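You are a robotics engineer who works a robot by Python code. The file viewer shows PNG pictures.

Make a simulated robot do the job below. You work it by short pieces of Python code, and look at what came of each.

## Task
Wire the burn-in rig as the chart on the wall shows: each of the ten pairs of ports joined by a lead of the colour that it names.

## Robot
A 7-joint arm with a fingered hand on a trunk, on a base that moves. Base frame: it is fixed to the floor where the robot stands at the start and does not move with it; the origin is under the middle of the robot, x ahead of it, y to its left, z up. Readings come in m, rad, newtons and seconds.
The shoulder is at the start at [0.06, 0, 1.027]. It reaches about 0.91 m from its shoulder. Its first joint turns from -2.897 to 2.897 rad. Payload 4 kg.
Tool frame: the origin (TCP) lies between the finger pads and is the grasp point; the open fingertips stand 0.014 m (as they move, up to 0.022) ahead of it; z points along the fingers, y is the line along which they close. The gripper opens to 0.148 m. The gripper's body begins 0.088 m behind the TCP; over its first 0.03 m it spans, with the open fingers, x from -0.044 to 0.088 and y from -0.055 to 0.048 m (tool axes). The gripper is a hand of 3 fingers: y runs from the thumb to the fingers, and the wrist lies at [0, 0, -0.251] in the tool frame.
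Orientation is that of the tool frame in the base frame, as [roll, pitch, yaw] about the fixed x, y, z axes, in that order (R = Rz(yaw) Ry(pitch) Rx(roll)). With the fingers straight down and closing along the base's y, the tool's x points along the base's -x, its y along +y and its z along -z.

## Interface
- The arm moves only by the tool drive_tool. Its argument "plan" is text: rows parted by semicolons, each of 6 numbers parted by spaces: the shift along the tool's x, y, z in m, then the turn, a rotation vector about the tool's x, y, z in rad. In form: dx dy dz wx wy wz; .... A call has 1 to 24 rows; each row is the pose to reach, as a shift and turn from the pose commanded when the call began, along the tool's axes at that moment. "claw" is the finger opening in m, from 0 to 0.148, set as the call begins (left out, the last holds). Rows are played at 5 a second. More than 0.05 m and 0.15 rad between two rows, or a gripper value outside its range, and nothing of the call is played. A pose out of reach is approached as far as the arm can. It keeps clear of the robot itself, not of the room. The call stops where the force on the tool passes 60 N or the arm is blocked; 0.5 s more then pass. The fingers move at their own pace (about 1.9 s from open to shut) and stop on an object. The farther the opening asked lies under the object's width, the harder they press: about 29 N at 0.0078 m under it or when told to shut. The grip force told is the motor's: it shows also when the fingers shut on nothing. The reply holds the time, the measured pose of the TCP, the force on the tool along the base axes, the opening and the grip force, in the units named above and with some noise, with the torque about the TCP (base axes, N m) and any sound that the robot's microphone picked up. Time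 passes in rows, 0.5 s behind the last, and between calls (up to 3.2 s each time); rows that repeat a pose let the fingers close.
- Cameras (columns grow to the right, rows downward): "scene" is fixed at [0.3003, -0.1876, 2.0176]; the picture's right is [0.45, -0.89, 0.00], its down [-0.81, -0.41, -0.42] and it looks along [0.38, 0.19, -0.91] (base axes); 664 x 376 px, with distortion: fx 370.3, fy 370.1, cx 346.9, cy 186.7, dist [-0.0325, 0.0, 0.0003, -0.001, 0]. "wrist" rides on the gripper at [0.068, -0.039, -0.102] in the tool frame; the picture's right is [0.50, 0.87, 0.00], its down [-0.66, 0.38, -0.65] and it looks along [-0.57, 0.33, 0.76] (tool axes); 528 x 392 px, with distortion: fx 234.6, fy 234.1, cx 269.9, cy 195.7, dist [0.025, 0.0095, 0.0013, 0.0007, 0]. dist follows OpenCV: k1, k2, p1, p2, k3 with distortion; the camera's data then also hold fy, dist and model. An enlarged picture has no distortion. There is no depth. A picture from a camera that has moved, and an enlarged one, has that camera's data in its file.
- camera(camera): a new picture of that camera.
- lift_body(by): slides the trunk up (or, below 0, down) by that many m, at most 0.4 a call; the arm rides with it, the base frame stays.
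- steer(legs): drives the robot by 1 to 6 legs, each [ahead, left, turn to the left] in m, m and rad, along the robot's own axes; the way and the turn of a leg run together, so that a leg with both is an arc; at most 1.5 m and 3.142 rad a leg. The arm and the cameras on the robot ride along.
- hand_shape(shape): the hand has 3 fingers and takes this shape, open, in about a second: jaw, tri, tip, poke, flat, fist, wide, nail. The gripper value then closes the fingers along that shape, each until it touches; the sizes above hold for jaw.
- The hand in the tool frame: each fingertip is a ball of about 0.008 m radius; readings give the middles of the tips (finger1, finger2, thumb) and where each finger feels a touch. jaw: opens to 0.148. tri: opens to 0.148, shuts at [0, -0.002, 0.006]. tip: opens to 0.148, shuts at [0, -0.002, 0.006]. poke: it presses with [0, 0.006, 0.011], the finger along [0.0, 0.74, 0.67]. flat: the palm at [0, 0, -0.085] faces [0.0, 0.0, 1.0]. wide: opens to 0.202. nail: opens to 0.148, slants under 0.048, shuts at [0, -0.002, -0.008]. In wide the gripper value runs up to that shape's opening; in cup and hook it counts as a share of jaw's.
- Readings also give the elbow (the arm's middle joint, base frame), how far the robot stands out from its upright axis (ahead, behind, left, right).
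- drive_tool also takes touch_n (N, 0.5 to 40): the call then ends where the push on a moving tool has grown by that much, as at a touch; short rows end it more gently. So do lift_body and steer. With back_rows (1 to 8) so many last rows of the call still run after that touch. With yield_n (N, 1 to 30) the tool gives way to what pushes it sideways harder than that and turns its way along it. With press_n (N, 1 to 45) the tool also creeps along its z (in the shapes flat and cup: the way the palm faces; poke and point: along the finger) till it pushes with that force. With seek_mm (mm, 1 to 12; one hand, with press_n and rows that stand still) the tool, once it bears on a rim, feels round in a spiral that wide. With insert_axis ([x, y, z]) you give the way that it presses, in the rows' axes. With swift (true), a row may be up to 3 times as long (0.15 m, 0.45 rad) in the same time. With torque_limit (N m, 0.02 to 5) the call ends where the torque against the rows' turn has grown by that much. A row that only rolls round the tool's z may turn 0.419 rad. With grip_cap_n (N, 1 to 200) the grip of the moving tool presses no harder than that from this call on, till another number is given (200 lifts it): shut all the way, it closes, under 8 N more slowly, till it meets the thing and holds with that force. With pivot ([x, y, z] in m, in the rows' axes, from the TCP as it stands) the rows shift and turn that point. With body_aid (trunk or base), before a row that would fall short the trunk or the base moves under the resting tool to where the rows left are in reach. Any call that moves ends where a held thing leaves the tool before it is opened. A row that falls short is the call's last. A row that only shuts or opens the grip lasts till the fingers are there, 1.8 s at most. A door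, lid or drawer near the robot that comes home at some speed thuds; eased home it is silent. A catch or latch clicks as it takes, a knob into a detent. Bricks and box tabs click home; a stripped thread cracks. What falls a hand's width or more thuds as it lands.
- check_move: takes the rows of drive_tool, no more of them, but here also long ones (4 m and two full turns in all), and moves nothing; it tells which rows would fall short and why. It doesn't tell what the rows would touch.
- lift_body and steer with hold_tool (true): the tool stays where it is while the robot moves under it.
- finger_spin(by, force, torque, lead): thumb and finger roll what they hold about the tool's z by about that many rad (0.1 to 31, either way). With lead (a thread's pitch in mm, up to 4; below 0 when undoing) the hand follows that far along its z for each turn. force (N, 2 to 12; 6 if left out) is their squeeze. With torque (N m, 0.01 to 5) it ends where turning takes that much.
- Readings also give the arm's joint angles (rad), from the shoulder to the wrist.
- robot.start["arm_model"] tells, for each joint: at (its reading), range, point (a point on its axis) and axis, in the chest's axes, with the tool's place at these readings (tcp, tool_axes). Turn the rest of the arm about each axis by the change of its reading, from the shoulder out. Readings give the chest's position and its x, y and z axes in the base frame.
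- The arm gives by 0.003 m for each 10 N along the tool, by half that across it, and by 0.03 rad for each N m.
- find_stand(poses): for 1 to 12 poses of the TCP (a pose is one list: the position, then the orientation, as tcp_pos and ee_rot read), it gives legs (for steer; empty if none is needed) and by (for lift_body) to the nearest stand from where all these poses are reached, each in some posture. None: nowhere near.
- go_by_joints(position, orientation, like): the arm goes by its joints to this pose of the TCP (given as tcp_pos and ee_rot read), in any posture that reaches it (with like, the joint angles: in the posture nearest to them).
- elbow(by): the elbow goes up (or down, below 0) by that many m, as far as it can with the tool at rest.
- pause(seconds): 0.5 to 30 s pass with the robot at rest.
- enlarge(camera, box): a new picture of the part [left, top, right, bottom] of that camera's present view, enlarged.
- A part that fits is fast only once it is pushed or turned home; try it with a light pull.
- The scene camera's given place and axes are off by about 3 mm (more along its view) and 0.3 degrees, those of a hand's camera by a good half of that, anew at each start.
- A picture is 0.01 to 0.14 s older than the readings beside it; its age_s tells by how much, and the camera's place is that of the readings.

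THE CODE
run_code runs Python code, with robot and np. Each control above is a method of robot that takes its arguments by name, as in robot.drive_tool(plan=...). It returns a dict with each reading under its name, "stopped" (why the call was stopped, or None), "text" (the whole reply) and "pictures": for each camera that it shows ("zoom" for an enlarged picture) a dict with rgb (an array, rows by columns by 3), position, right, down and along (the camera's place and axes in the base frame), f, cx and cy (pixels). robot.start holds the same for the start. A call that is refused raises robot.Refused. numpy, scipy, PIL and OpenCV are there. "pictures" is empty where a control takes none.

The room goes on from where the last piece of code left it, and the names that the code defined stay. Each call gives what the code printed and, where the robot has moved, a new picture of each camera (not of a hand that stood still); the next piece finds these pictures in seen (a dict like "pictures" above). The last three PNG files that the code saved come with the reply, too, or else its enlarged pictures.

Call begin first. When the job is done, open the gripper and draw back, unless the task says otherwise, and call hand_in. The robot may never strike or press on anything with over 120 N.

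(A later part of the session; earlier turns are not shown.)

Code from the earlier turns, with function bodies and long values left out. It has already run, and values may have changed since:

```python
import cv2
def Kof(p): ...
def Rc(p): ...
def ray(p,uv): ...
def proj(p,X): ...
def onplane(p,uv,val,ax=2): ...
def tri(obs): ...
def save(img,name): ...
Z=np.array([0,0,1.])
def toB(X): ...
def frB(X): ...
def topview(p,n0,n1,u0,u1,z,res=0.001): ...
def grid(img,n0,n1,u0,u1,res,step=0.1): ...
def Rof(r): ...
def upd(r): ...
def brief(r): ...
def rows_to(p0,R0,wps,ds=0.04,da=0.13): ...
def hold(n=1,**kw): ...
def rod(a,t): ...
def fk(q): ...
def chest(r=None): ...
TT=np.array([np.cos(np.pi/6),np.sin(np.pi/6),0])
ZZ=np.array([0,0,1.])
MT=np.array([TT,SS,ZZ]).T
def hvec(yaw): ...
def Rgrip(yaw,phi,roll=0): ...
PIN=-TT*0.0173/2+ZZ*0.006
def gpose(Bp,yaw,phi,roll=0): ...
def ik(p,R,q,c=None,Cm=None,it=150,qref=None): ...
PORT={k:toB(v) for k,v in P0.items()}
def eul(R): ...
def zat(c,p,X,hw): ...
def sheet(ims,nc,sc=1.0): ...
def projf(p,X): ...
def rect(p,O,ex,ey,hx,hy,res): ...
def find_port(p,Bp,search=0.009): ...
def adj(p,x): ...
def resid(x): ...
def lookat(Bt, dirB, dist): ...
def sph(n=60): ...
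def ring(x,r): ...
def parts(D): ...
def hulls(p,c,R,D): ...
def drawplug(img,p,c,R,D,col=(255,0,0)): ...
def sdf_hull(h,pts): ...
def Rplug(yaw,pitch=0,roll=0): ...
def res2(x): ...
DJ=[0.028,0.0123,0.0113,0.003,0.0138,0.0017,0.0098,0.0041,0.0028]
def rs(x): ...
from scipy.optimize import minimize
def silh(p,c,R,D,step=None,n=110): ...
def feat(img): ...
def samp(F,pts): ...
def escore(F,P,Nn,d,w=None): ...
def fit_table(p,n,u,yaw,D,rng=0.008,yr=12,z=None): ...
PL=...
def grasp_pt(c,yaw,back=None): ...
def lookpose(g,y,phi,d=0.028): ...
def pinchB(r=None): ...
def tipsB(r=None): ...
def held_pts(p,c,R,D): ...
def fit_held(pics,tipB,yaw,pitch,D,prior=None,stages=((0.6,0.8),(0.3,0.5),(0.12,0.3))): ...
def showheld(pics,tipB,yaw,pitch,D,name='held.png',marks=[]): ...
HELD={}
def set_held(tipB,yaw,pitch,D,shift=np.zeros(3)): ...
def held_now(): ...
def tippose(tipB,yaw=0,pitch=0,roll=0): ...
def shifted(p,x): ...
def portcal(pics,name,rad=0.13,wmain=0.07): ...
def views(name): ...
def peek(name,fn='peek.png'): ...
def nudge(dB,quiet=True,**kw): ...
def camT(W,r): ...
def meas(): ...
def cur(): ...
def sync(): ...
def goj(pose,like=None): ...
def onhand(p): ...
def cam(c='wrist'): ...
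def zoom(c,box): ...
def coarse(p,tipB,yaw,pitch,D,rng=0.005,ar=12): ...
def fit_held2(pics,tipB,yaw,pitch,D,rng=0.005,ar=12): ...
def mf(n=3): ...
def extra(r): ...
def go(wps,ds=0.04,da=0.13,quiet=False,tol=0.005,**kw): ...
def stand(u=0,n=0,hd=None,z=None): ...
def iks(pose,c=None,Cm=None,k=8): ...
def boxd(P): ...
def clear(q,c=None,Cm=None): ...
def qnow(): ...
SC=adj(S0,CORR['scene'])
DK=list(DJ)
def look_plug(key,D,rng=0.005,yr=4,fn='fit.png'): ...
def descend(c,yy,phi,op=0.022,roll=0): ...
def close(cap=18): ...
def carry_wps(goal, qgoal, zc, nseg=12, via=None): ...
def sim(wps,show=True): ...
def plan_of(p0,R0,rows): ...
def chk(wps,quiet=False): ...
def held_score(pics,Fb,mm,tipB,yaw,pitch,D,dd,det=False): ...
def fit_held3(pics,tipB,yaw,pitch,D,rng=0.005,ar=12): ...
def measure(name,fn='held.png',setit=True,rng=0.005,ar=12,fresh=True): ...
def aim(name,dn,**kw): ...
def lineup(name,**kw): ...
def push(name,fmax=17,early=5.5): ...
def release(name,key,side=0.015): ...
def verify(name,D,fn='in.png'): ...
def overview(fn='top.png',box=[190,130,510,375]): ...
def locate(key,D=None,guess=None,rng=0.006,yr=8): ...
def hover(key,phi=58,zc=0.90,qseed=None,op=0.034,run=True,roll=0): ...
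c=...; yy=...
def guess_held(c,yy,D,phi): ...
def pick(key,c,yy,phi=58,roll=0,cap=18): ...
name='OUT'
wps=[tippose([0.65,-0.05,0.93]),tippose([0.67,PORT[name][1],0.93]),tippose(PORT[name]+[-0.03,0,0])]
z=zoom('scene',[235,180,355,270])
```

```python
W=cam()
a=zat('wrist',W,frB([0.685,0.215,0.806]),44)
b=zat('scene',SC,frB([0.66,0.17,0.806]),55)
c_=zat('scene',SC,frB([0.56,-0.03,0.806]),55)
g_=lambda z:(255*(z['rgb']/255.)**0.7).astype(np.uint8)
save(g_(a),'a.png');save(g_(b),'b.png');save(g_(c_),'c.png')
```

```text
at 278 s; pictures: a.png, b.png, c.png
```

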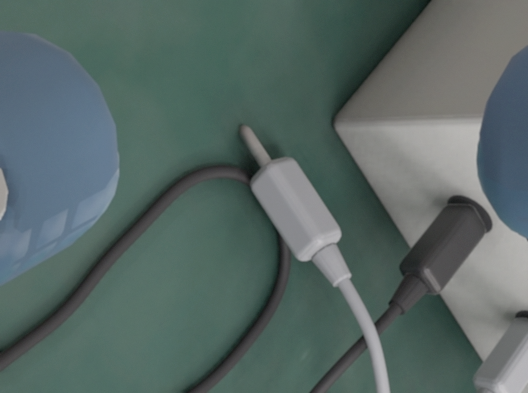

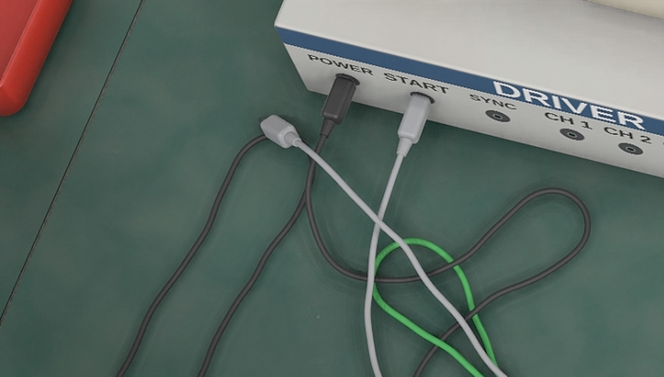

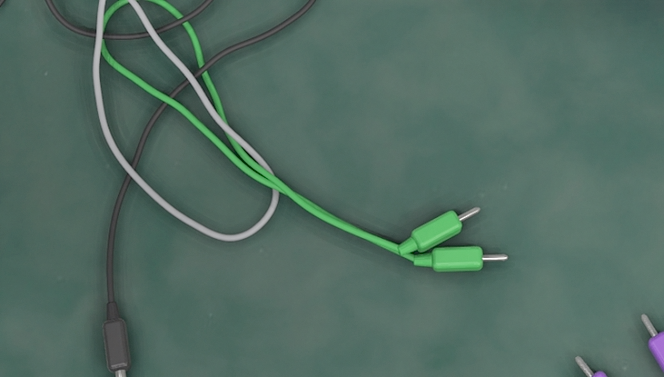

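```python
tl,e=tri([(a,(341,279)),(b,(300,143))]);print(toB(tl),e)
tp=onplane(a,(243,127),0.802);print(toB(tp),np.linalg.norm(tp-tl),projf(b,tp))
d=toB(tp-tl);y0=np.degrees(np.arctan2(d[1],d[0]));p0_=np.degrees(np.arcsin(d[2]/np.linalg.norm(d)));print(y0,p0_)
def fit_free(pics,cB,yaw,pitch,roll,D):
    mm=[p['f']/((frB(cB)-p['position'])@p['along'])*0.001 for p in pics];x=np.r_[np.array(cB)*1e3,yaw/3,pitch/3,roll/8]
    for sg,dd in((0.6,0.9),(0.25,0.5)):
        Fb=[cv2.GaussianBlur(feat(p['rgb']),(0,0),max(sg*m,0.6)) for p,m in zip(pics,mm)]
        def f(x):
            R=Rplug(x[3]*3,x[4]*3,x[5]*8);c=frB(x[:3]/1e3);s=0
            for p,F,m in zip(pics,Fb,mm):
                P,Nn,ID=silh(p,c,R,D);s+=escore(F,P,Nn,max(dd*m,1))
            return -s
        o=minimize(f,x,method='Nelder-Mead',options=dict(initial_simplex=np.vstack([x,x+np.eye(6)*1.0]),xatol=0.03,fatol=1e-4,maxfev=500));x=o.x
    return x[:3]/1e3,x[3]*3,x[4]*3,x[5]*8,-o.fun
rs_=[fit_free([a,b],toB(tp+(tl-tp)*0.54),y0,p0_,ro,DJ) for ro in(-40,0,40)]
for x in rs_:print(x)
x=max(rs_,key=lambda v:v[4]);save(sheet([drawplug(g_(p),p,frB(x[0]),Rplug(*x[1:4]),DJ) for p in(a,b)],2),'fit.png')
```

```text
[0.6767 0.191  0.8265] [0.0010609556912991823, 0.0010609556912990405]
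[0.6947 0.2312 0.802 ] 0.05039489703848359 [256.6845 115.6617]
65.92520358660865 -29.039726335274157
(array([0.6845, 0.2101, 0.8168]), np.float64(59.80260485174645), np.float64(-37.31243905422657), np.float64(-6.500991330713525), np.float64(1.2933752536773682))
(array([0.6841, 0.2099, 0.8172]), np.float64(62.08532663641861), np.float64(-35.234968759548735), np.float64(9.992854823803395), np.float64(1.36553156375885))
(array([0.6842, 0.2102, 0.8172]), np.float64(62.8070711003668), np.float64(-34.05662403050568), np.float64(9.088164671959266), np.float64(1.3581547737121582))
at 278 s; pictures: fit.png
```

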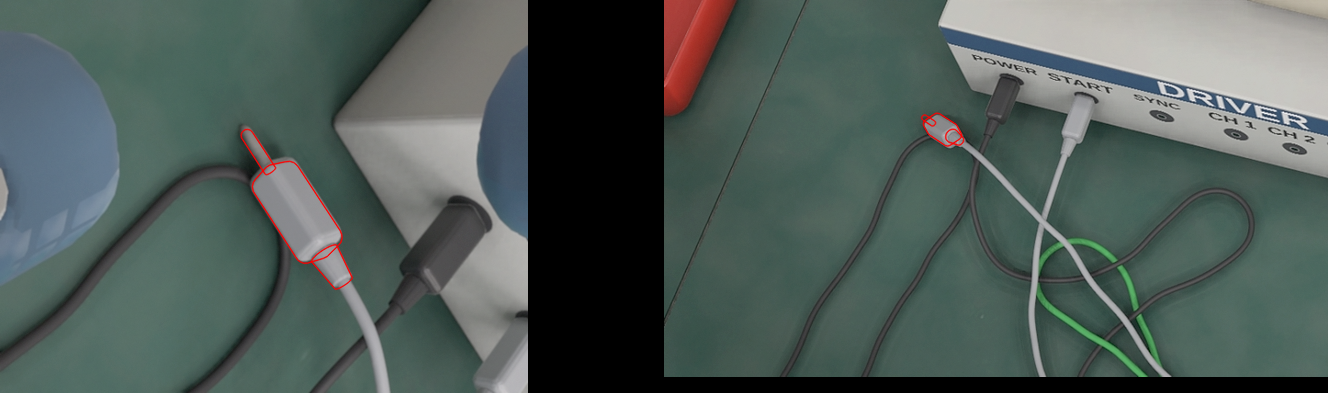

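```python
a2=zat('wrist',W,frB([0.655,0.155,0.83]),60)
im=g_(a2).copy()
for uv in [(312,154),(325,166),(350,192),(378,220),(405,247),(430,282)]:
    zs_=np.arange(0.80,0.88,0.0005);X=np.array([onplane(b,uv,z) for z in zs_]);q=projf(a2,X)
    v=samp(a2['rgb'].astype(np.float32),q);br=v.min(1)
    m=br>95;runs=[];i=0
    while i<len(m):
        if m[i]:
            j=i
            while j<len(m) and m[j]:j+=1
            runs.append((round(zs_[(i+j-1)//2],4),j-i,np.round(toB(X[(i+j-1)//2]),4)));i=j
        else:i+=1
    print(uv,runs)
    cv2.polylines(im,[q.astype(np.int32)],False,(255,0,0),1)
save(im,'a.png')
```

```text
(312, 154) [(np.float64(0.8395), 12, array([0.6662, 0.1767, 0.8395])), (np.float64(0.8735), 4, array([0.6543, 0.1647, 0.8735]))]
(325, 166) [(np.float64(0.84), 11, array([0.6607, 0.1666, 0.84  ])), (np.float64(0.8655), 5, array([0.6519, 0.1578, 0.8655]))]
(350, 192) [(np.float64(0.8375), 10, array([0.6498, 0.1478, 0.8375])), (np.float64(0.848), 4, array([0.6463, 0.1443, 0.848 ]))]
(378, 220) []
(405, 247) []
(430, 282) [(np.float64(0.8195), 13, array([0.6145, 0.0898, 0.8195]))]
at 278 s; pictures: a.png
```

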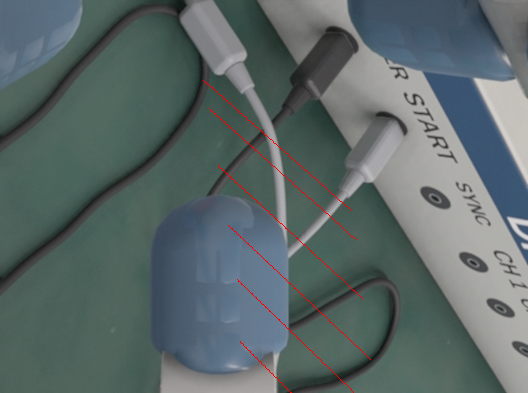

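```python
class Stop(Exception): pass
_go=go
def go(wps,allow=False,**kw):
    r=_go(wps,**kw)
    if r['stopped'] and not allow and 'touch_n' not in kw: brief(r);raise Stop(r['stopped'])
    return r
gc=np.array([0.655,0.157,0.837])
goal=gpose(gc+[0,0,0.05],60,35);qg,e=ik(*goal,[0.2,0.9,0.4,1.5,0.5,0.6,-0.8]);print(qg,e,clear(qg),qnow())
wps=carry_wps(goal,qg,0.97,8)+[goal];sim(wps)
if chk(wps):
    r=go(wps,claw=0.028,ds=0.03,da=0.1)
    r=go(gpose(gc+[0,0,0.012],60,35),ds=0.005,touch_n=3)
    r=go(gpose(gc,60,35),ds=0.003,touch_n=3);print(r.get('touch'))
    upd(robot.pause(seconds=0.5));W=cam();a=zat('wrist',W,frB(gc),90);im=g_(a).copy()
    for X in [gc,[0.6662,0.1767,0.8395],[0.6498,0.1478,0.8375]]: cv2.drawMarker(im,tuple(projf(a,frB(X)).astype(int).tolist()),(255,0,0),cv2.MARKER_CROSS,9,1)
    save(im,'a.png');b=zat('scene',SC,frB(gc),55)
```

```text
[-0.2171  0.8576  0.126   1.5227  0.8276  0.5575 -0.5993] 1.8503136019827371e-06 {'wrist': 0.17, 'fore': 0.17, 'palm': 0.087, 'cam': 0.159} [-0.565  0.635  0.607  1.84   1.47  -0.881 -0.042]
[0.56 0.32 0.97] yaw 0 pitch -40 [-0.62  0.68  0.54  1.85  1.4  -0.86  0.05] 0.0 0.136
[0.572 0.3   0.97 ] yaw 7 pitch -41 [-0.54  0.62  0.49  1.93  1.27 -0.68  0.06] 0.0 0.146
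[0.584 0.279 0.97 ] yaw 14 pitch -42 [-0.47  0.58  0.45  1.98  1.1  -0.51  0.09] 0.0 0.159
[0.596 0.259 0.97 ] yaw 21 pitch -43 [-0.37  0.56  0.43  1.99  0.89 -0.35  0.12] 0.0 0.176
[0.608 0.239 0.97 ] yaw 28 pitch -44 [-0.23  0.57  0.47  1.97  0.68 -0.21  0.13] 0.0 0.194
[0.619 0.218 0.97 ] yaw 35 pitch -46 [-0.1   0.6   0.53  1.91  0.53 -0.05  0.08] 0.0 0.184
[0.631 0.198 0.97 ] yaw 42 pitch -48 [-0.02  0.64  0.54  1.81  0.44  0.14 -0.01] 0.0 0.166
[0.643 0.177 0.97 ] yaw 50 pitch -52 [ 0.01  0.69  0.52  1.68  0.38  0.36 -0.09] 0.0 0.148
[0.655 0.157 0.97 ] yaw 60 pitch -55 [ 0.    0.76  0.46  1.5   0.33  0.6  -0.16] 0.0 0.128
[0.655 0.157 0.887] yaw 60 pitch -55 [ 0.01  0.91  0.47  1.52  0.35  0.45 -0.27] 0.0 0.087
every row is in reach
t=282 B [0.6572 0.16   0.8973] F [ 0.  -0.8 -0.5] w 0.0271 ff 0.0 stop: None
t=284 B [0.6567 0.1593 0.8584] F [-0.1 -0.4  0. ] w 0.0271 ff 0.1 stop: None
t=286 B [0.6559 0.1608 0.8454] F [0.3 0.3 0.7] w 0.0274 ff 0.1 stop: None
None
at 287 s; pictures: scene, wrist, a.png
```

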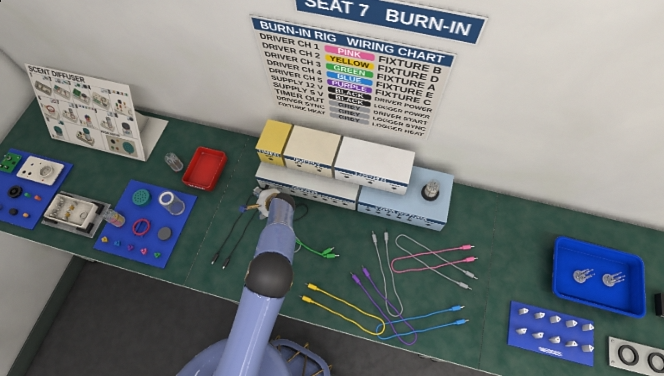

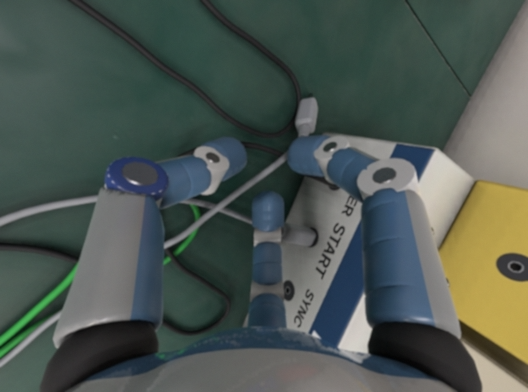

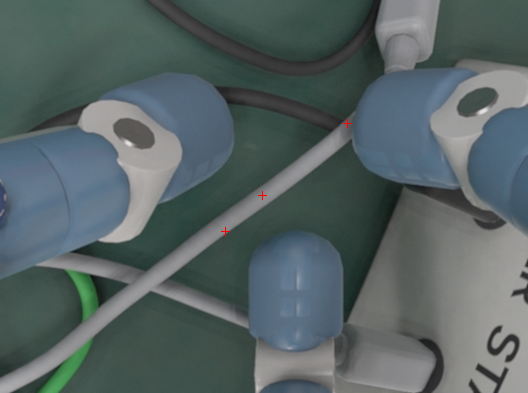

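```python
r=go(gpose(gc+[0,0,-0.003],60,35))
r=hold(1,claw=0.0,grip_cap_n=8);r=hold(4);print(r['width'],r['finger_force'],r.get('touch'),r['fingertips'])
r=nudge([-0.02,0.005,0.015],ds=0.005,quiet=False);print(r.get('touch'))
```

```text
t=287 B [0.6554 0.1594 0.8439] F [ 0.5 -1.4  2.2] w 0.0274 ff 0.2 stop: None
0.0 8.1 None [[0.0039, 0.0028, 0.0078], [-0.0058, 0.0042, 0.0066], [0.0, -0.0053, 0.0064]]
t=291 B [0.6364 0.1645 0.858 ] F [-0.7  0.5 -0.4] w 0.0 ff 8.1 stop: None
None
at 291 s; pictures: scene, wrist
```

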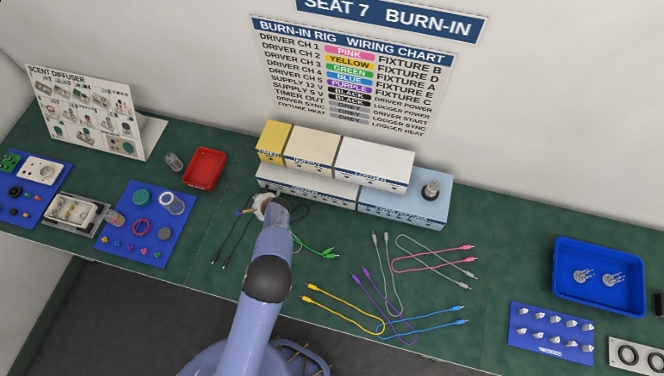

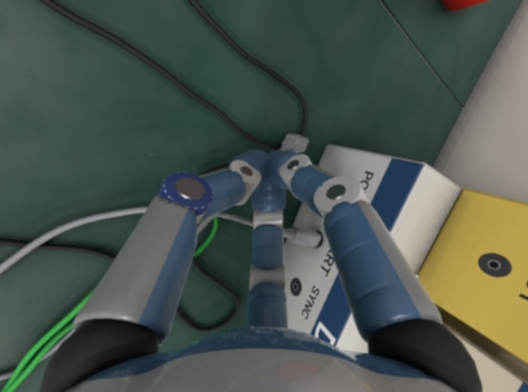

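```python
W=cam();a=zoom('wrist',[170,100,350,234]);save(g_(a),'a.png')
b=zat('scene',SC,frB(gc),55);save(g_(b),'b.png')
```

```text
at 291 s; pictures: a.png, b.png
```

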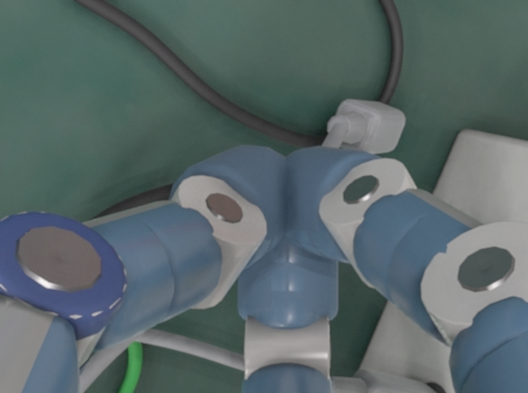

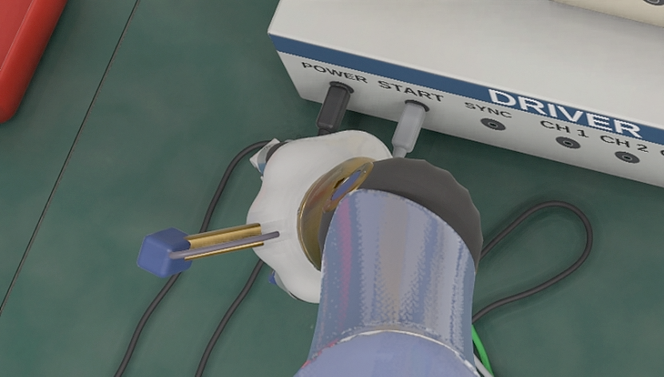

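```python
r=nudge([0,0,0.02],ds=0.005);W1=cam()
r=hold(3,claw=0.05)
r=go(gpose([0.60,0.20,0.93],30,40),ds=0.03)
r=go(gpose([0.58,0.29,0.93],0,45),ds=0.03,claw=0.09)
upd(robot.pause(seconds=0.5));W=cam()
a=zat('wrist',W,frB([0.67,0.19,0.81]),70);b=zat('scene',SC,frB([0.66,0.17,0.806]),55)
save(W1['rgb'],'c.png');save(g_(a),'a.png');save(g_(b),'b.png')
```

```text
t=296 B [0.6015 0.2003 0.939 ] F [ 0.5  0.8 -1. ] w 0.049 ff 0.1 stop: None
t=297 B [0.5806 0.2896 0.9384] F [-1.5  0.3  0.4] w 0.0898 ff 0.1 stop: None
at 298 s; pictures: scene, wrist, c.png, a.png, b.png
```

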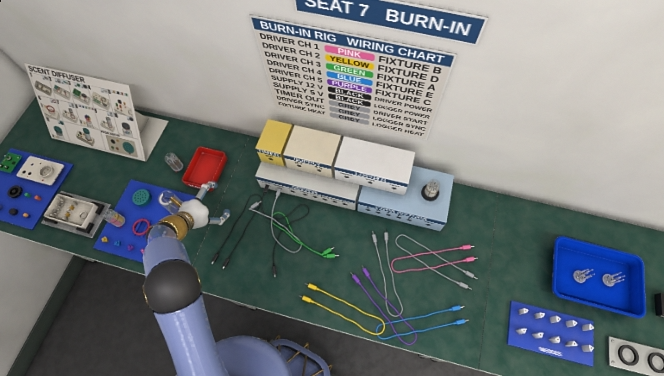

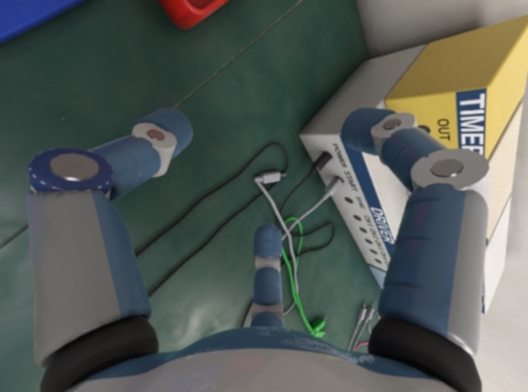

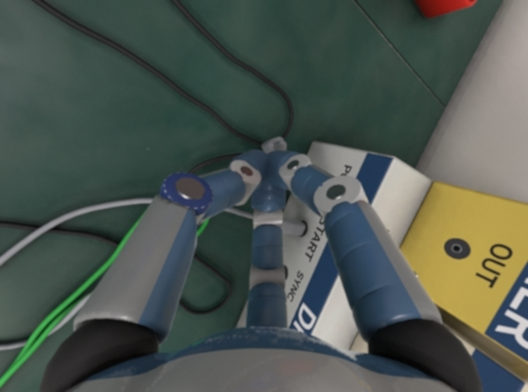

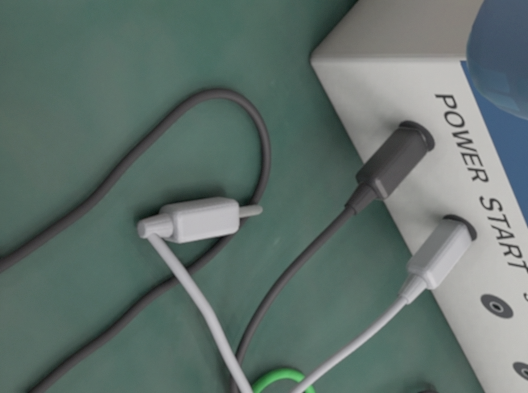

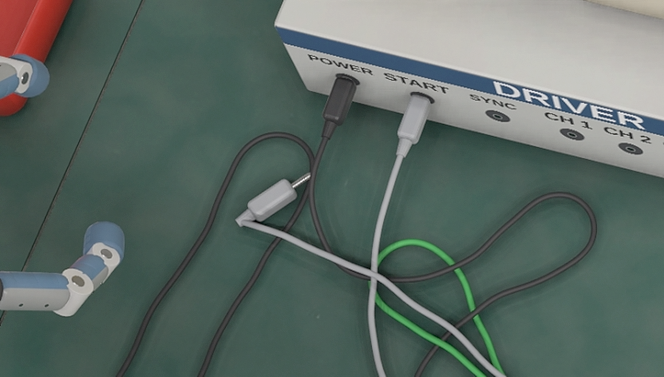

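```python
def free_pose(pics,tips,tails,D,fn='fit.png'):
    tp,e1=tri(list(zip(pics,tips)));tl,e2=tri(list(zip(pics,tails)));d=toB(tp-tl)
    y0=np.degrees(np.arctan2(d[1],d[0]));p0_=np.degrees(np.arcsin(d[2]/np.linalg.norm(d)));print(toB(tp),toB(tl),np.round(e1+e2,4),np.linalg.norm(d),y0,p0_)
    fr=(D[4]+D[0]/2)/(D[4]+D[0]+D[6])
    rs_=[fit_free(pics,toB(tp+(tl-tp)*fr),y0,p0_,ro,D) for ro in(-35,0,35)]
    for x in rs_:print(x[0],np.round(x[1:],2))
    x=max(rs_,key=lambda v:v[4]);save(sheet([drawplug(g_(p),p,frB(x[0]),Rplug(*x[1:4]),D) for p in pics],2),fn);return x
x=free_pose([a,b],[(261,210),(310,175)],[(142,228),(240,221)],DJ)
```

```text
[0.6657 0.1851 0.8066] [0.6272 0.2156 0.804 ] [0.0012 0.0012 0.0001 0.0001] 0.04918357767723236 -38.35704365373053 3.0169455577521944
[0.6448 0.2019 0.8045] [-37.25   1.7  -29.4    1.54]
[0.6449 0.2018 0.8044] [-37.21   0.61   1.76   1.54]
[0.6449 0.2018 0.8042] [-37.3    1.52  49.37   1.53]
at 298 s; pictures: fit.png
```

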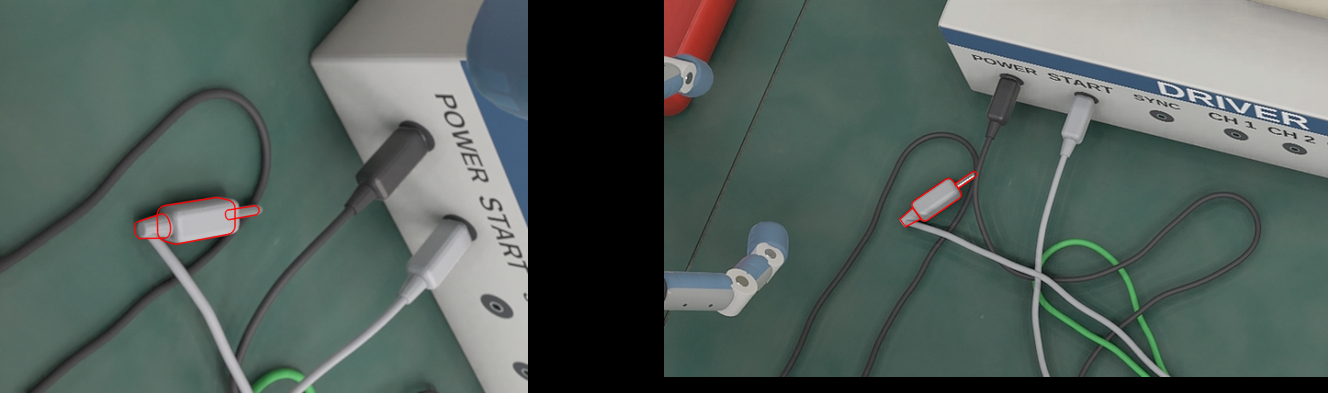

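```python
def descend(c,yy,phi,op=0.023,roll=0,back=None):
    g=grasp_pt([c[0],c[1],0.8095],yy,back)
    r=go(gpose(g+[0,0,0.016],yy,phi,roll),claw=op,ds=0.015,quiet=True)
    r=hold(2)
    r=go(gpose(g+[0,0,0.003],yy,phi,roll),ds=0.004,quiet=True,touch_n=4)
    r=hold(2,claw=0.019)
    f0,r=mf(2)
    for dz in np.arange(0.002,-0.0055,-0.001):
        if f0[2]>3.5: break
        r=go(gpose(g+[0,0,dz],yy,phi,roll),quiet=True);f0,r=mf(2)
    print('down at pinch z %.4f'%toB(cur()[0]+cur()[1]@PIN)[2],'F',np.round(f0,1),'w',r['width'],'touch',tsz(r.get('touch')))
    return g,r
def tsz(T): return T and [None if t is None else np.round(np.array(t)@MT*1e3,1).tolist() for t in T]
def close(cap=12,follow=0.002):
    p,R=cur()
    r=go([(p-Z*follow/2,R),(p-Z*follow,R),(p-Z*follow,R)],claw=0.0,grip_cap_n=cap,quiet=True,tol=0.01)
    r=hold(4);r=hold(3)
    print('closed: w',r['width'],'ff',r['finger_force'],'F',np.round(toB(r['mean force']),1),'tips',tsz(r['fingertips']),'touch',tsz(r.get('touch')))
    return r
def margin(n=5):
    Ts=[];Fs=[]
    for i in range(n):
        r=upd(robot.pause(seconds=0.5));T=r.get('touch')
        if T and all(t is not None for t in T): Ts.append(np.array(T)@MT*1e3);Fs.append(np.array(r['fingertips'])@MT*1e3)
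    if not Ts: print('touch',tsz(T),'w',r['width']);return None
    T=np.mean(Ts,0);a=MT.T@HELD['ax'];up=np.array([a[2],0,-a[0]]);m=(T[0]-T[1:].mean(0))@up
    print('margin %.1f mm'%m,'top ahead %.1f'%((T[0]-T[1:].mean(0))@a),'touch',np.round(T,1).tolist(),'top tip',np.round(np.mean(Fs,0)[0],1),'w',r['width'],'ff',r['finger_force']);return m
def pick(key,c,yy,phi=58,roll=0,cap=12,back=None,lift=0.02):
    D=DK if key[0]=='k' else DJ
    g,r=descend(c,yy,phi,roll=roll,back=back)
    r=close(cap)
    guess_held(c,yy,D,phi)
    r=nudge([0,0,lift],ds=0.005)
    return margin()
PL['g1b']=(x[0][0],x[0][1],x[1])
if hover('g1b',phi=50,zc=0.92):
    c,yy,sc=look_plug('g1b',DJ)
    m=pick('g1b',c,yy,50,lift=0.012)
```

```text
q goal [-0.74  1.03  0.2   1.42  1.76 -1.02  0.16] 6.487577439473971e-06 {'wrist': 0.058, 'fore': 0.058, 'palm': 0.04, 'cam': 0.052}
every row is in reach
least clearance 0.049
t=301 B [0.6456 0.2171 0.839 ] F [-1.2  0.2  0.9] w 0.0332 ff 0.1 stop: None
[-0.69  1.16  0.32  1.31  1.66 -1.1   0.18]
plug g1b [0.6447 0.2027 0.8062] -37.4 score 0.76 vs map [-0.3  0.9] -0.2
down at pinch z 0.8095 F [-0.3 -0.5  4.2] w 0.0186 touch None
closed: w 0.0087 ff 12.0 F [-0.5 -0.3  7.2] tips [[3.7, -0.4, 5.5], [-5.4, 11.5, 5.1], [-7.6, -12.2, 5.5]] touch [[1.5, 0.5, 13.4], [-4.5, 6.4, 6.1], [-7.3, -7.2, 3.5]]
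margin 1.4 mm top ahead 2.3 touch [[-4.0, 1.1, 7.1], [-5.3, 5.5, 6.3], [-7.2, -6.4, 5.1]] top tip [ 1.1 -1.   3.9] w 0.0079 ff 8.4
at 314 s; pictures: scene, wrist, fit.png
```

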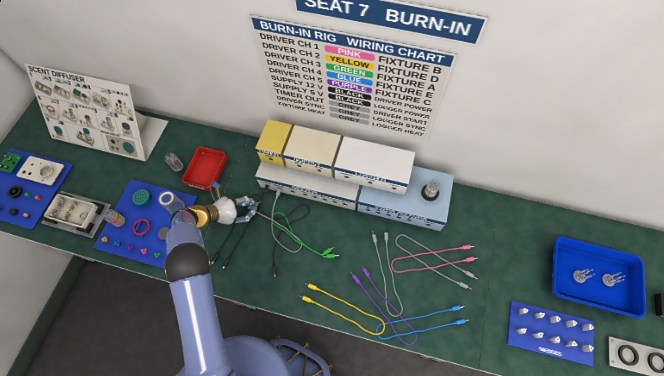

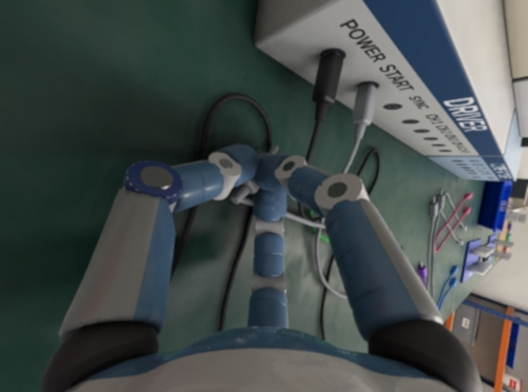

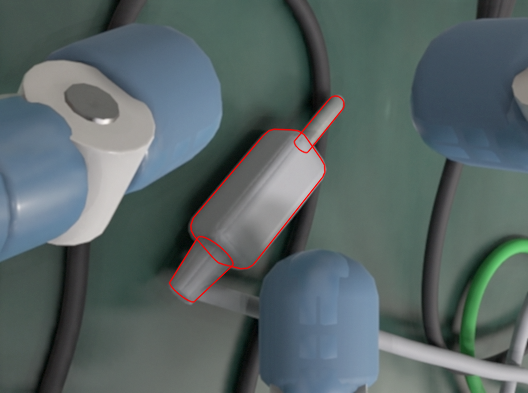

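```python
def lay(key,n,u,yaw,z0=0.822,pitch=-2,wps0=[]):
    D=HELD['D'];off=toB(hvec(yaw))*(D[0]/2+D[4])
    r=go(wps0+[tippose(np.array([n,u,z0])+off,yaw,pitch)],ds=0.012,da=0.06)
    r=go(tippose(np.array([n,u,0.810])+off,yaw,pitch),ds=0.004,touch_n=3,quiet=True)
    for z in np.arange(0.809,0.802,-0.001):
        f,r=mf(2)
        if f[2]>1.2: break
        go(tippose(np.array([n,u,z])+off,yaw,pitch),quiet=True)
    print('laid at',z,np.round(f,1))
    hold(1,claw=0.019,);hold(2);HELD.clear();PL[key]=(n,u,yaw)
    nudge([0,0,0.02],ds=0.005)
wps=[tippose([0.64,0.24,0.822],-10,-2),tippose([0.63,0.28,0.822],20,-2),tippose([0.62,0.315,0.822],45,-2)]
sim(wps)
if chk(wps):
    lay('g1b',0.60,0.295,45,wps0=wps)
    r=go(lookpose(grasp_pt([0.60,0.295,0.8095],45),45,60),claw=0.034,ds=0.01)
    c,yy,sc=look_plug('g1b',DJ,0.008,12)
```

```text
[0.605 0.247 0.825] yaw -10 pitch -2 [-0.83  1.06  0.14  1.78  1.04 -1.    0.68] 0.0 0.033
[0.596 0.268 0.825] yaw 20 pitch -2 [-0.69  1.    0.09  1.99  0.24 -0.94  0.92] 0.0 0.037
[0.595 0.29  0.825] yaw 45 pitch -2 [-0.49  1.02  0.1   1.93 -0.47 -0.85  1.06] 0.0 0.037
every row is in reach
>> ['stopped in row 24: the held thing left the tool; the commanded pose is now the measured one']
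t=320 B [0.594  0.2836 0.8343] F [-0.4 -0.  -0.6] w 0.0001 ff 0.0 stop: stopped in row 24: the held thing left the tool; the commanded pose is now the measured one
t=320 B [0.594  0.2836 0.8343] F [-0.4 -0.  -0.6] w 0.0001 ff 0.0 stop: stopped in row 24: the held thing left the tool; the commanded pose is now the measured one
Traceback (most recent call last):
  File "code58", line 16, in <module>
    lay('g1b',0.60,0.295,45,wps0=wps)
    ~~~^^^^^^^^^^^^^^^^^^^^^^^^^^^^^^
  File "code58", line 4, in lay
    r=go(wps0+[tippose(np.array([n,u,z0])+off,yaw,pitch)],ds=0.012,da=0.06)
  File "code52", line 6, in go
    if r['stopped'] and not allow and 'touch_n' not in kw: brief(r);raise Stop(r['stopped'])
                                                                    ^^^^^^^^^^^^^^^^^^^^^^^^
Stop: stopped in row 24: the held thing left the tool; the commanded pose is now the measured one
at 320 s; pictures: scene, wrist
```

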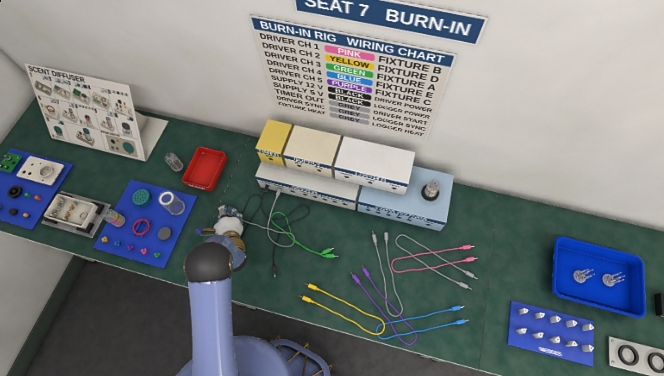

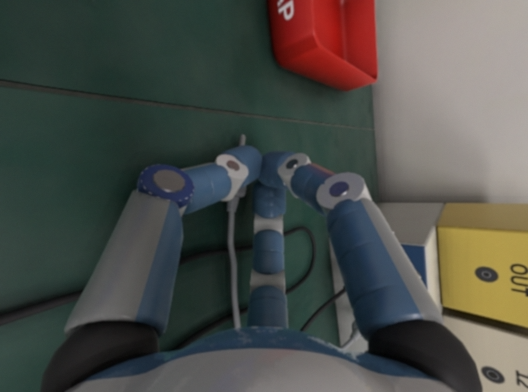

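```python
HELD.clear()
r=nudge([0,0,0.01],claw=0.05);r=hold(3)
r=go(lookpose(grasp_pt([0.60,0.285,0.8095],60),60,58,0.045),ds=0.01,da=0.06)
upd(robot.pause(seconds=0.5));W=cam()
save(grid(topview(W,0.53,0.67,0.21,0.35,0.806,0.00025),0.53,0.67,0.21,0.35,0.00025,0.02),'a.png')
```

```text
t=323 B [0.5691 0.2791 0.8534] F [-1.6 -0.5 -0.5] w 0.0513 ff 0.2 stop: None
at 324 s; pictures: scene, wrist, a.png
```

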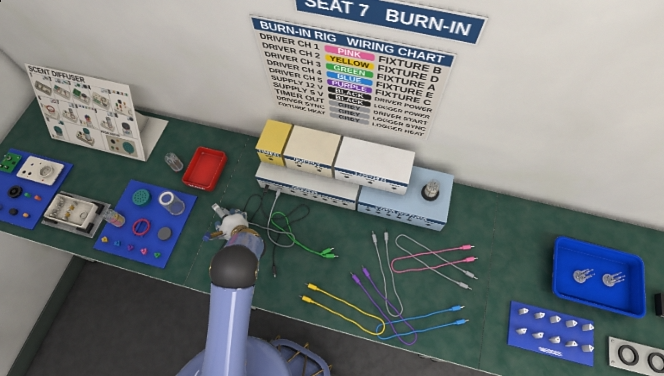

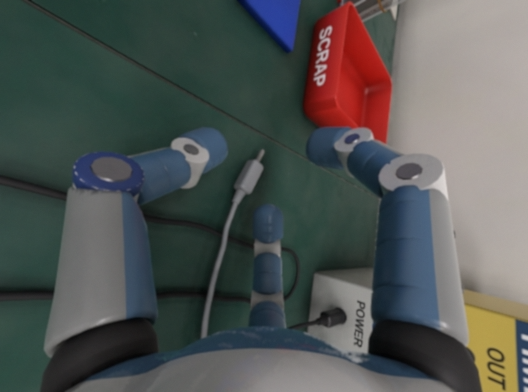

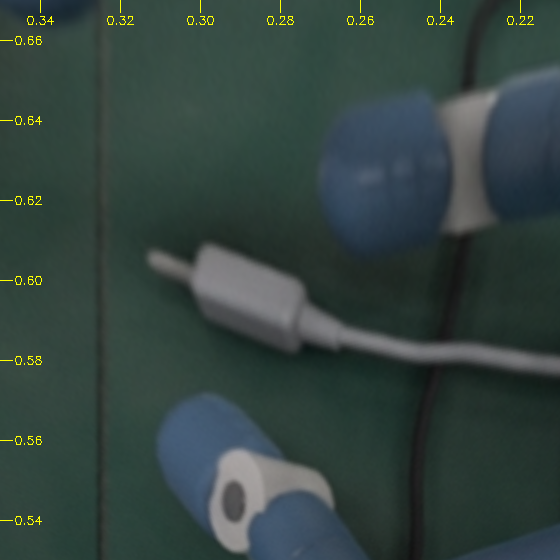

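```python
PL['g1b']=(0.5955,0.287,67)
r=go(lookpose(grasp_pt([0.5955,0.287,0.8095],67),67,60),ds=0.01,claw=0.034)
c,yy,sc=look_plug('g1b',DJ)
m=pick('g1b',c,yy,60,lift=0.012,cap=15)
ims=[]
def handzoom(): return zoom('wrist',[205,125,315,207])
for i in range(3):
    ims.append(g_(handzoom()));upd(robot.pause(seconds=8));margin()
ims.append(g_(handzoom()))
save(sheet(ims,2),'a.png')
```

```text
t=325 B [0.5771 0.2792 0.8399] F [-0.4 -0.7  0.4] w 0.038 ff 3.3 stop: None
plug g1b [0.5959 0.287  0.8062] 67.2 score 0.89 vs map [ 0.4 -0. ] 0.2
down at pinch z 0.8055 F [-0.6  0.9  3.8] w 0.0153 touch [None, [-7.2, 6.6, 5.3], [-11.4, -12.4, 13.3]]
closed: w 0.0143 ff 14.6 F [0.1 1.1 5.3] tips [[3.0, 0.1, 0.9], [-3.5, 11.4, 5.7], [-6.6, -11.3, 3.9]] touch [[0.5, 0.6, 8.3], [-4.7, 7.0, 4.6], [-6.4, -6.7, 4.5]]
margin 3.3 mm top ahead 0.7 touch [[-3.2, 0.1, 4.1], [-6.1, 5.8, 5.1], [-6.8, -6.3, 4.7]] top tip [ 2.2 -0.5  0.8] w 0.0131 ff 10.5
touch [None, [-5.4, 6.3, 5.4], [-7.7, -7.0, 5.0]] w 0.0133
touch [None, [-4.8, 4.6, 5.2], [-6.5, -6.9, 5.0]] w 0.0134
touch [None, [-5.6, 6.0, 5.4], [-7.1, -5.4, 4.9]] w 0.0134
at 374 s; pictures: scene, wrist, fit.png, a.png
```

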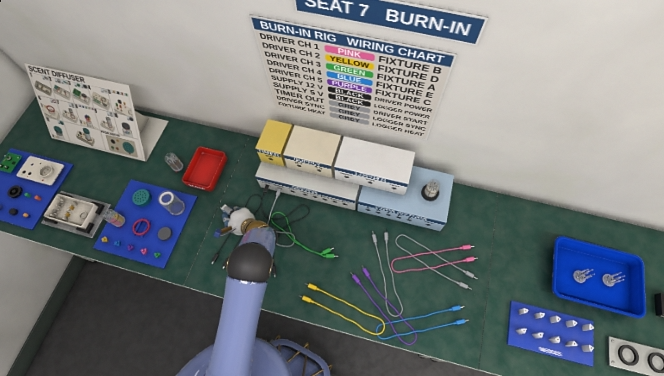

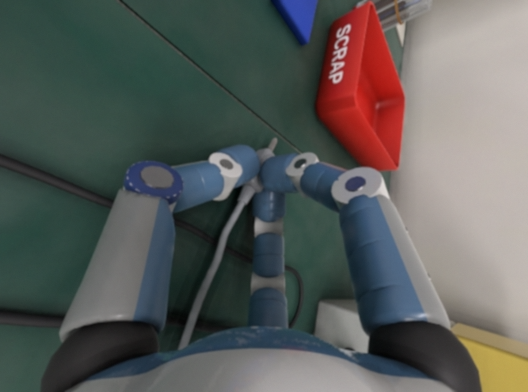

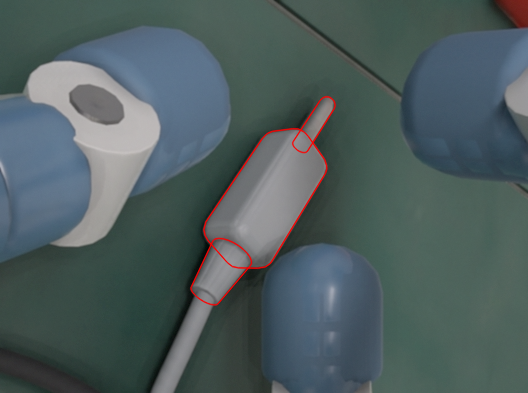

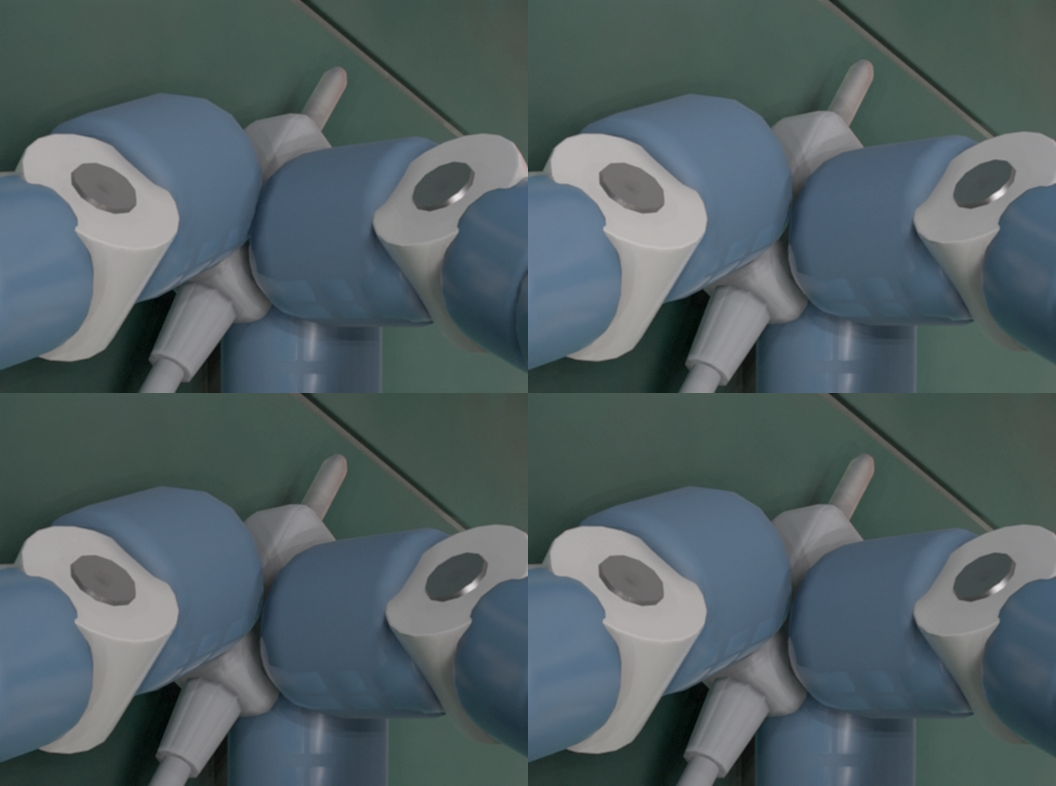

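```python
wps=[tippose([0.605,0.30,0.86],60,-2),tippose([0.62,0.22,0.865],20,0),tippose([0.62,0.16,0.865],0,0)]
sim(wps)
if chk(wps):
    r=go(wps,ds=0.015,da=0.06)
    margin()
    res=measure('DSYNC')
```

```text
[0.587 0.269 0.863] yaw 60 pitch -2 [-0.22  0.95  0.24  1.9  -1.04 -0.74  1.23] 0.0 0.075
[0.586 0.208 0.867] yaw 20 pitch -0 [-0.45  0.88  0.2   2.19  0.1  -1.03  0.87] 0.0 0.075
[0.584 0.16  0.867] yaw 0 pitch -0 [-0.55  0.88  0.2   2.19  0.55 -1.11  0.85] 0.0 0.075
every row is in reach
t=379 B [0.5835 0.1601 0.8782] F [ 0.3 -0.1  0. ] w 0.0139 ff 7.4 stop: None
margin 4.5 mm top ahead 1.3 touch [[-1.6, -0.2, 4.1], [-5.4, 5.5, 4.9], [-7.1, -6.4, 5.0]] top tip [ 2.5 -0.4  1.5] w 0.0143 ff 6.4
wrist shift [ 0.74 -0.03  0.91] ['DSYNC', '12V'] scene shift [-0.29  0.71 -0.56] ['DSYNC', 'CH1', 'CH2', 'CH3']
tip-port mm [-98.94  82.66  33.44] yaw 4.1 pitch 2.7 [0.66 0.49 0.86 0.44] moved in hand [-2.01  3.91  3.22]
held: tip(t,s,z) [ 7.5047 -3.4104 35.5172] ax [ 0.4865 -0.0715  0.8707] phi 60.8
at 382 s; pictures: scene, wrist, held.png
```

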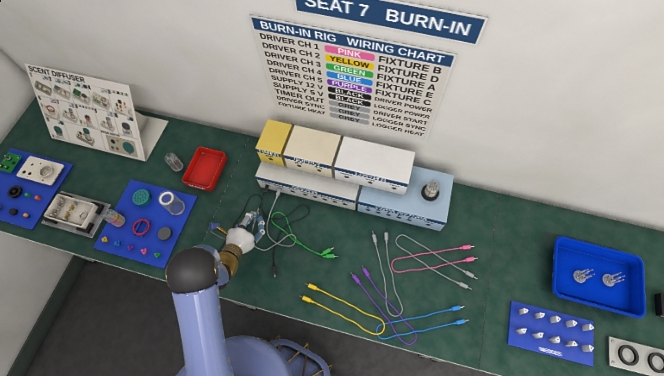

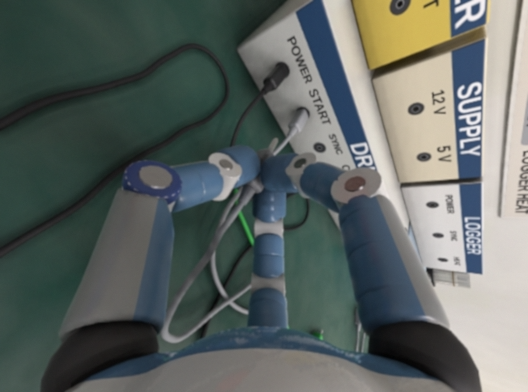

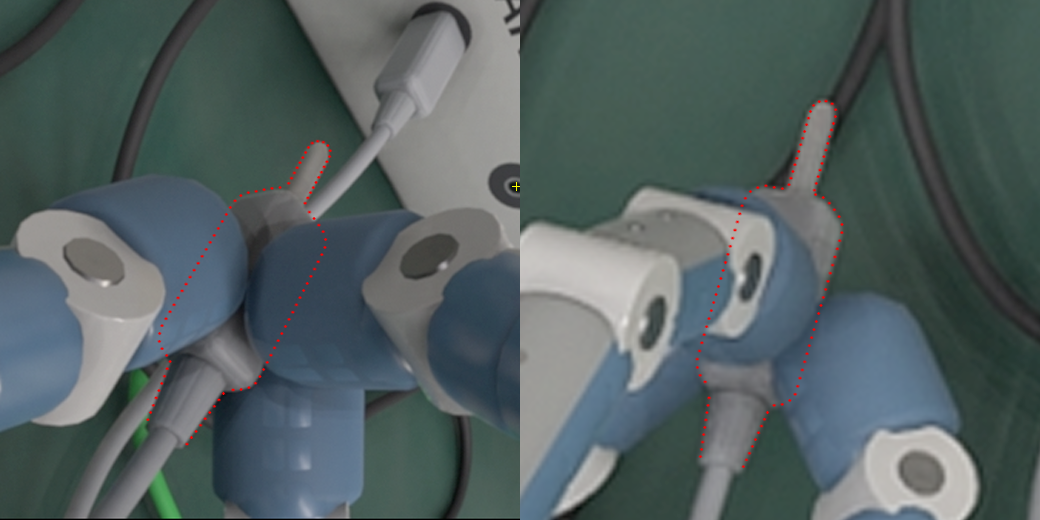

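```python
name='OUT'
wps=[tippose([0.65,PORT[name][1],0.92]),tippose(PORT[name]+[-0.06,0,0]),aim(name,-0.03)]
if chk(wps):
    r=go(wps,ds=0.015,da=0.06);print(np.round(qnow(),2))
    margin(3)
    e,y,pi=peek(name,'held.png')
    e=lineup(name)
```

```text
every row is in reach
t=385 B [0.7129 0.1648 0.9345] F [-0.3  0.3 -0.1] w 0.0144 ff 6.3 stop: None
[-0.52  0.85  0.15  1.74  0.82 -0.68  0.5 ]
touch [None, [-5.1, 4.4, 4.6], [-7.6, -6.4, 5.1]] w 0.0132
wrist shift [0.66 0.16 0.78] ['OUT'] scene shift [ 0.84 -0.33  0.42] ['12V', 'OUT']
tip-port mm [-30.08   0.19  -0.14] yaw 0.0 pitch 0.0
wrist shift [ 0.46 -0.37  0.79] ['OUT'] scene shift [ 0.79 -0.22  0.37] ['12V', 'OUT']
tip-port mm [-5.2  -0.53  0.01] yaw 0.0 pitch 0.0
wrist shift [0.61 0.13 0.58] ['OUT'] scene shift [ 0.75 -0.16  0.36] ['12V', 'OUT']
tip-port mm [-5.05  0.5  -0.21] yaw 0.0 pitch 0.0
wrist shift [0.85 0.04 0.92] ['OUT'] scene shift [ 0.82 -0.22  0.38] ['12V', 'OUT']
tip-port mm [-4.8  -0.09  0.34] yaw 0.0 pitch 0.0
at 392 s; pictures: scene, wrist, held.png, peek.png
```

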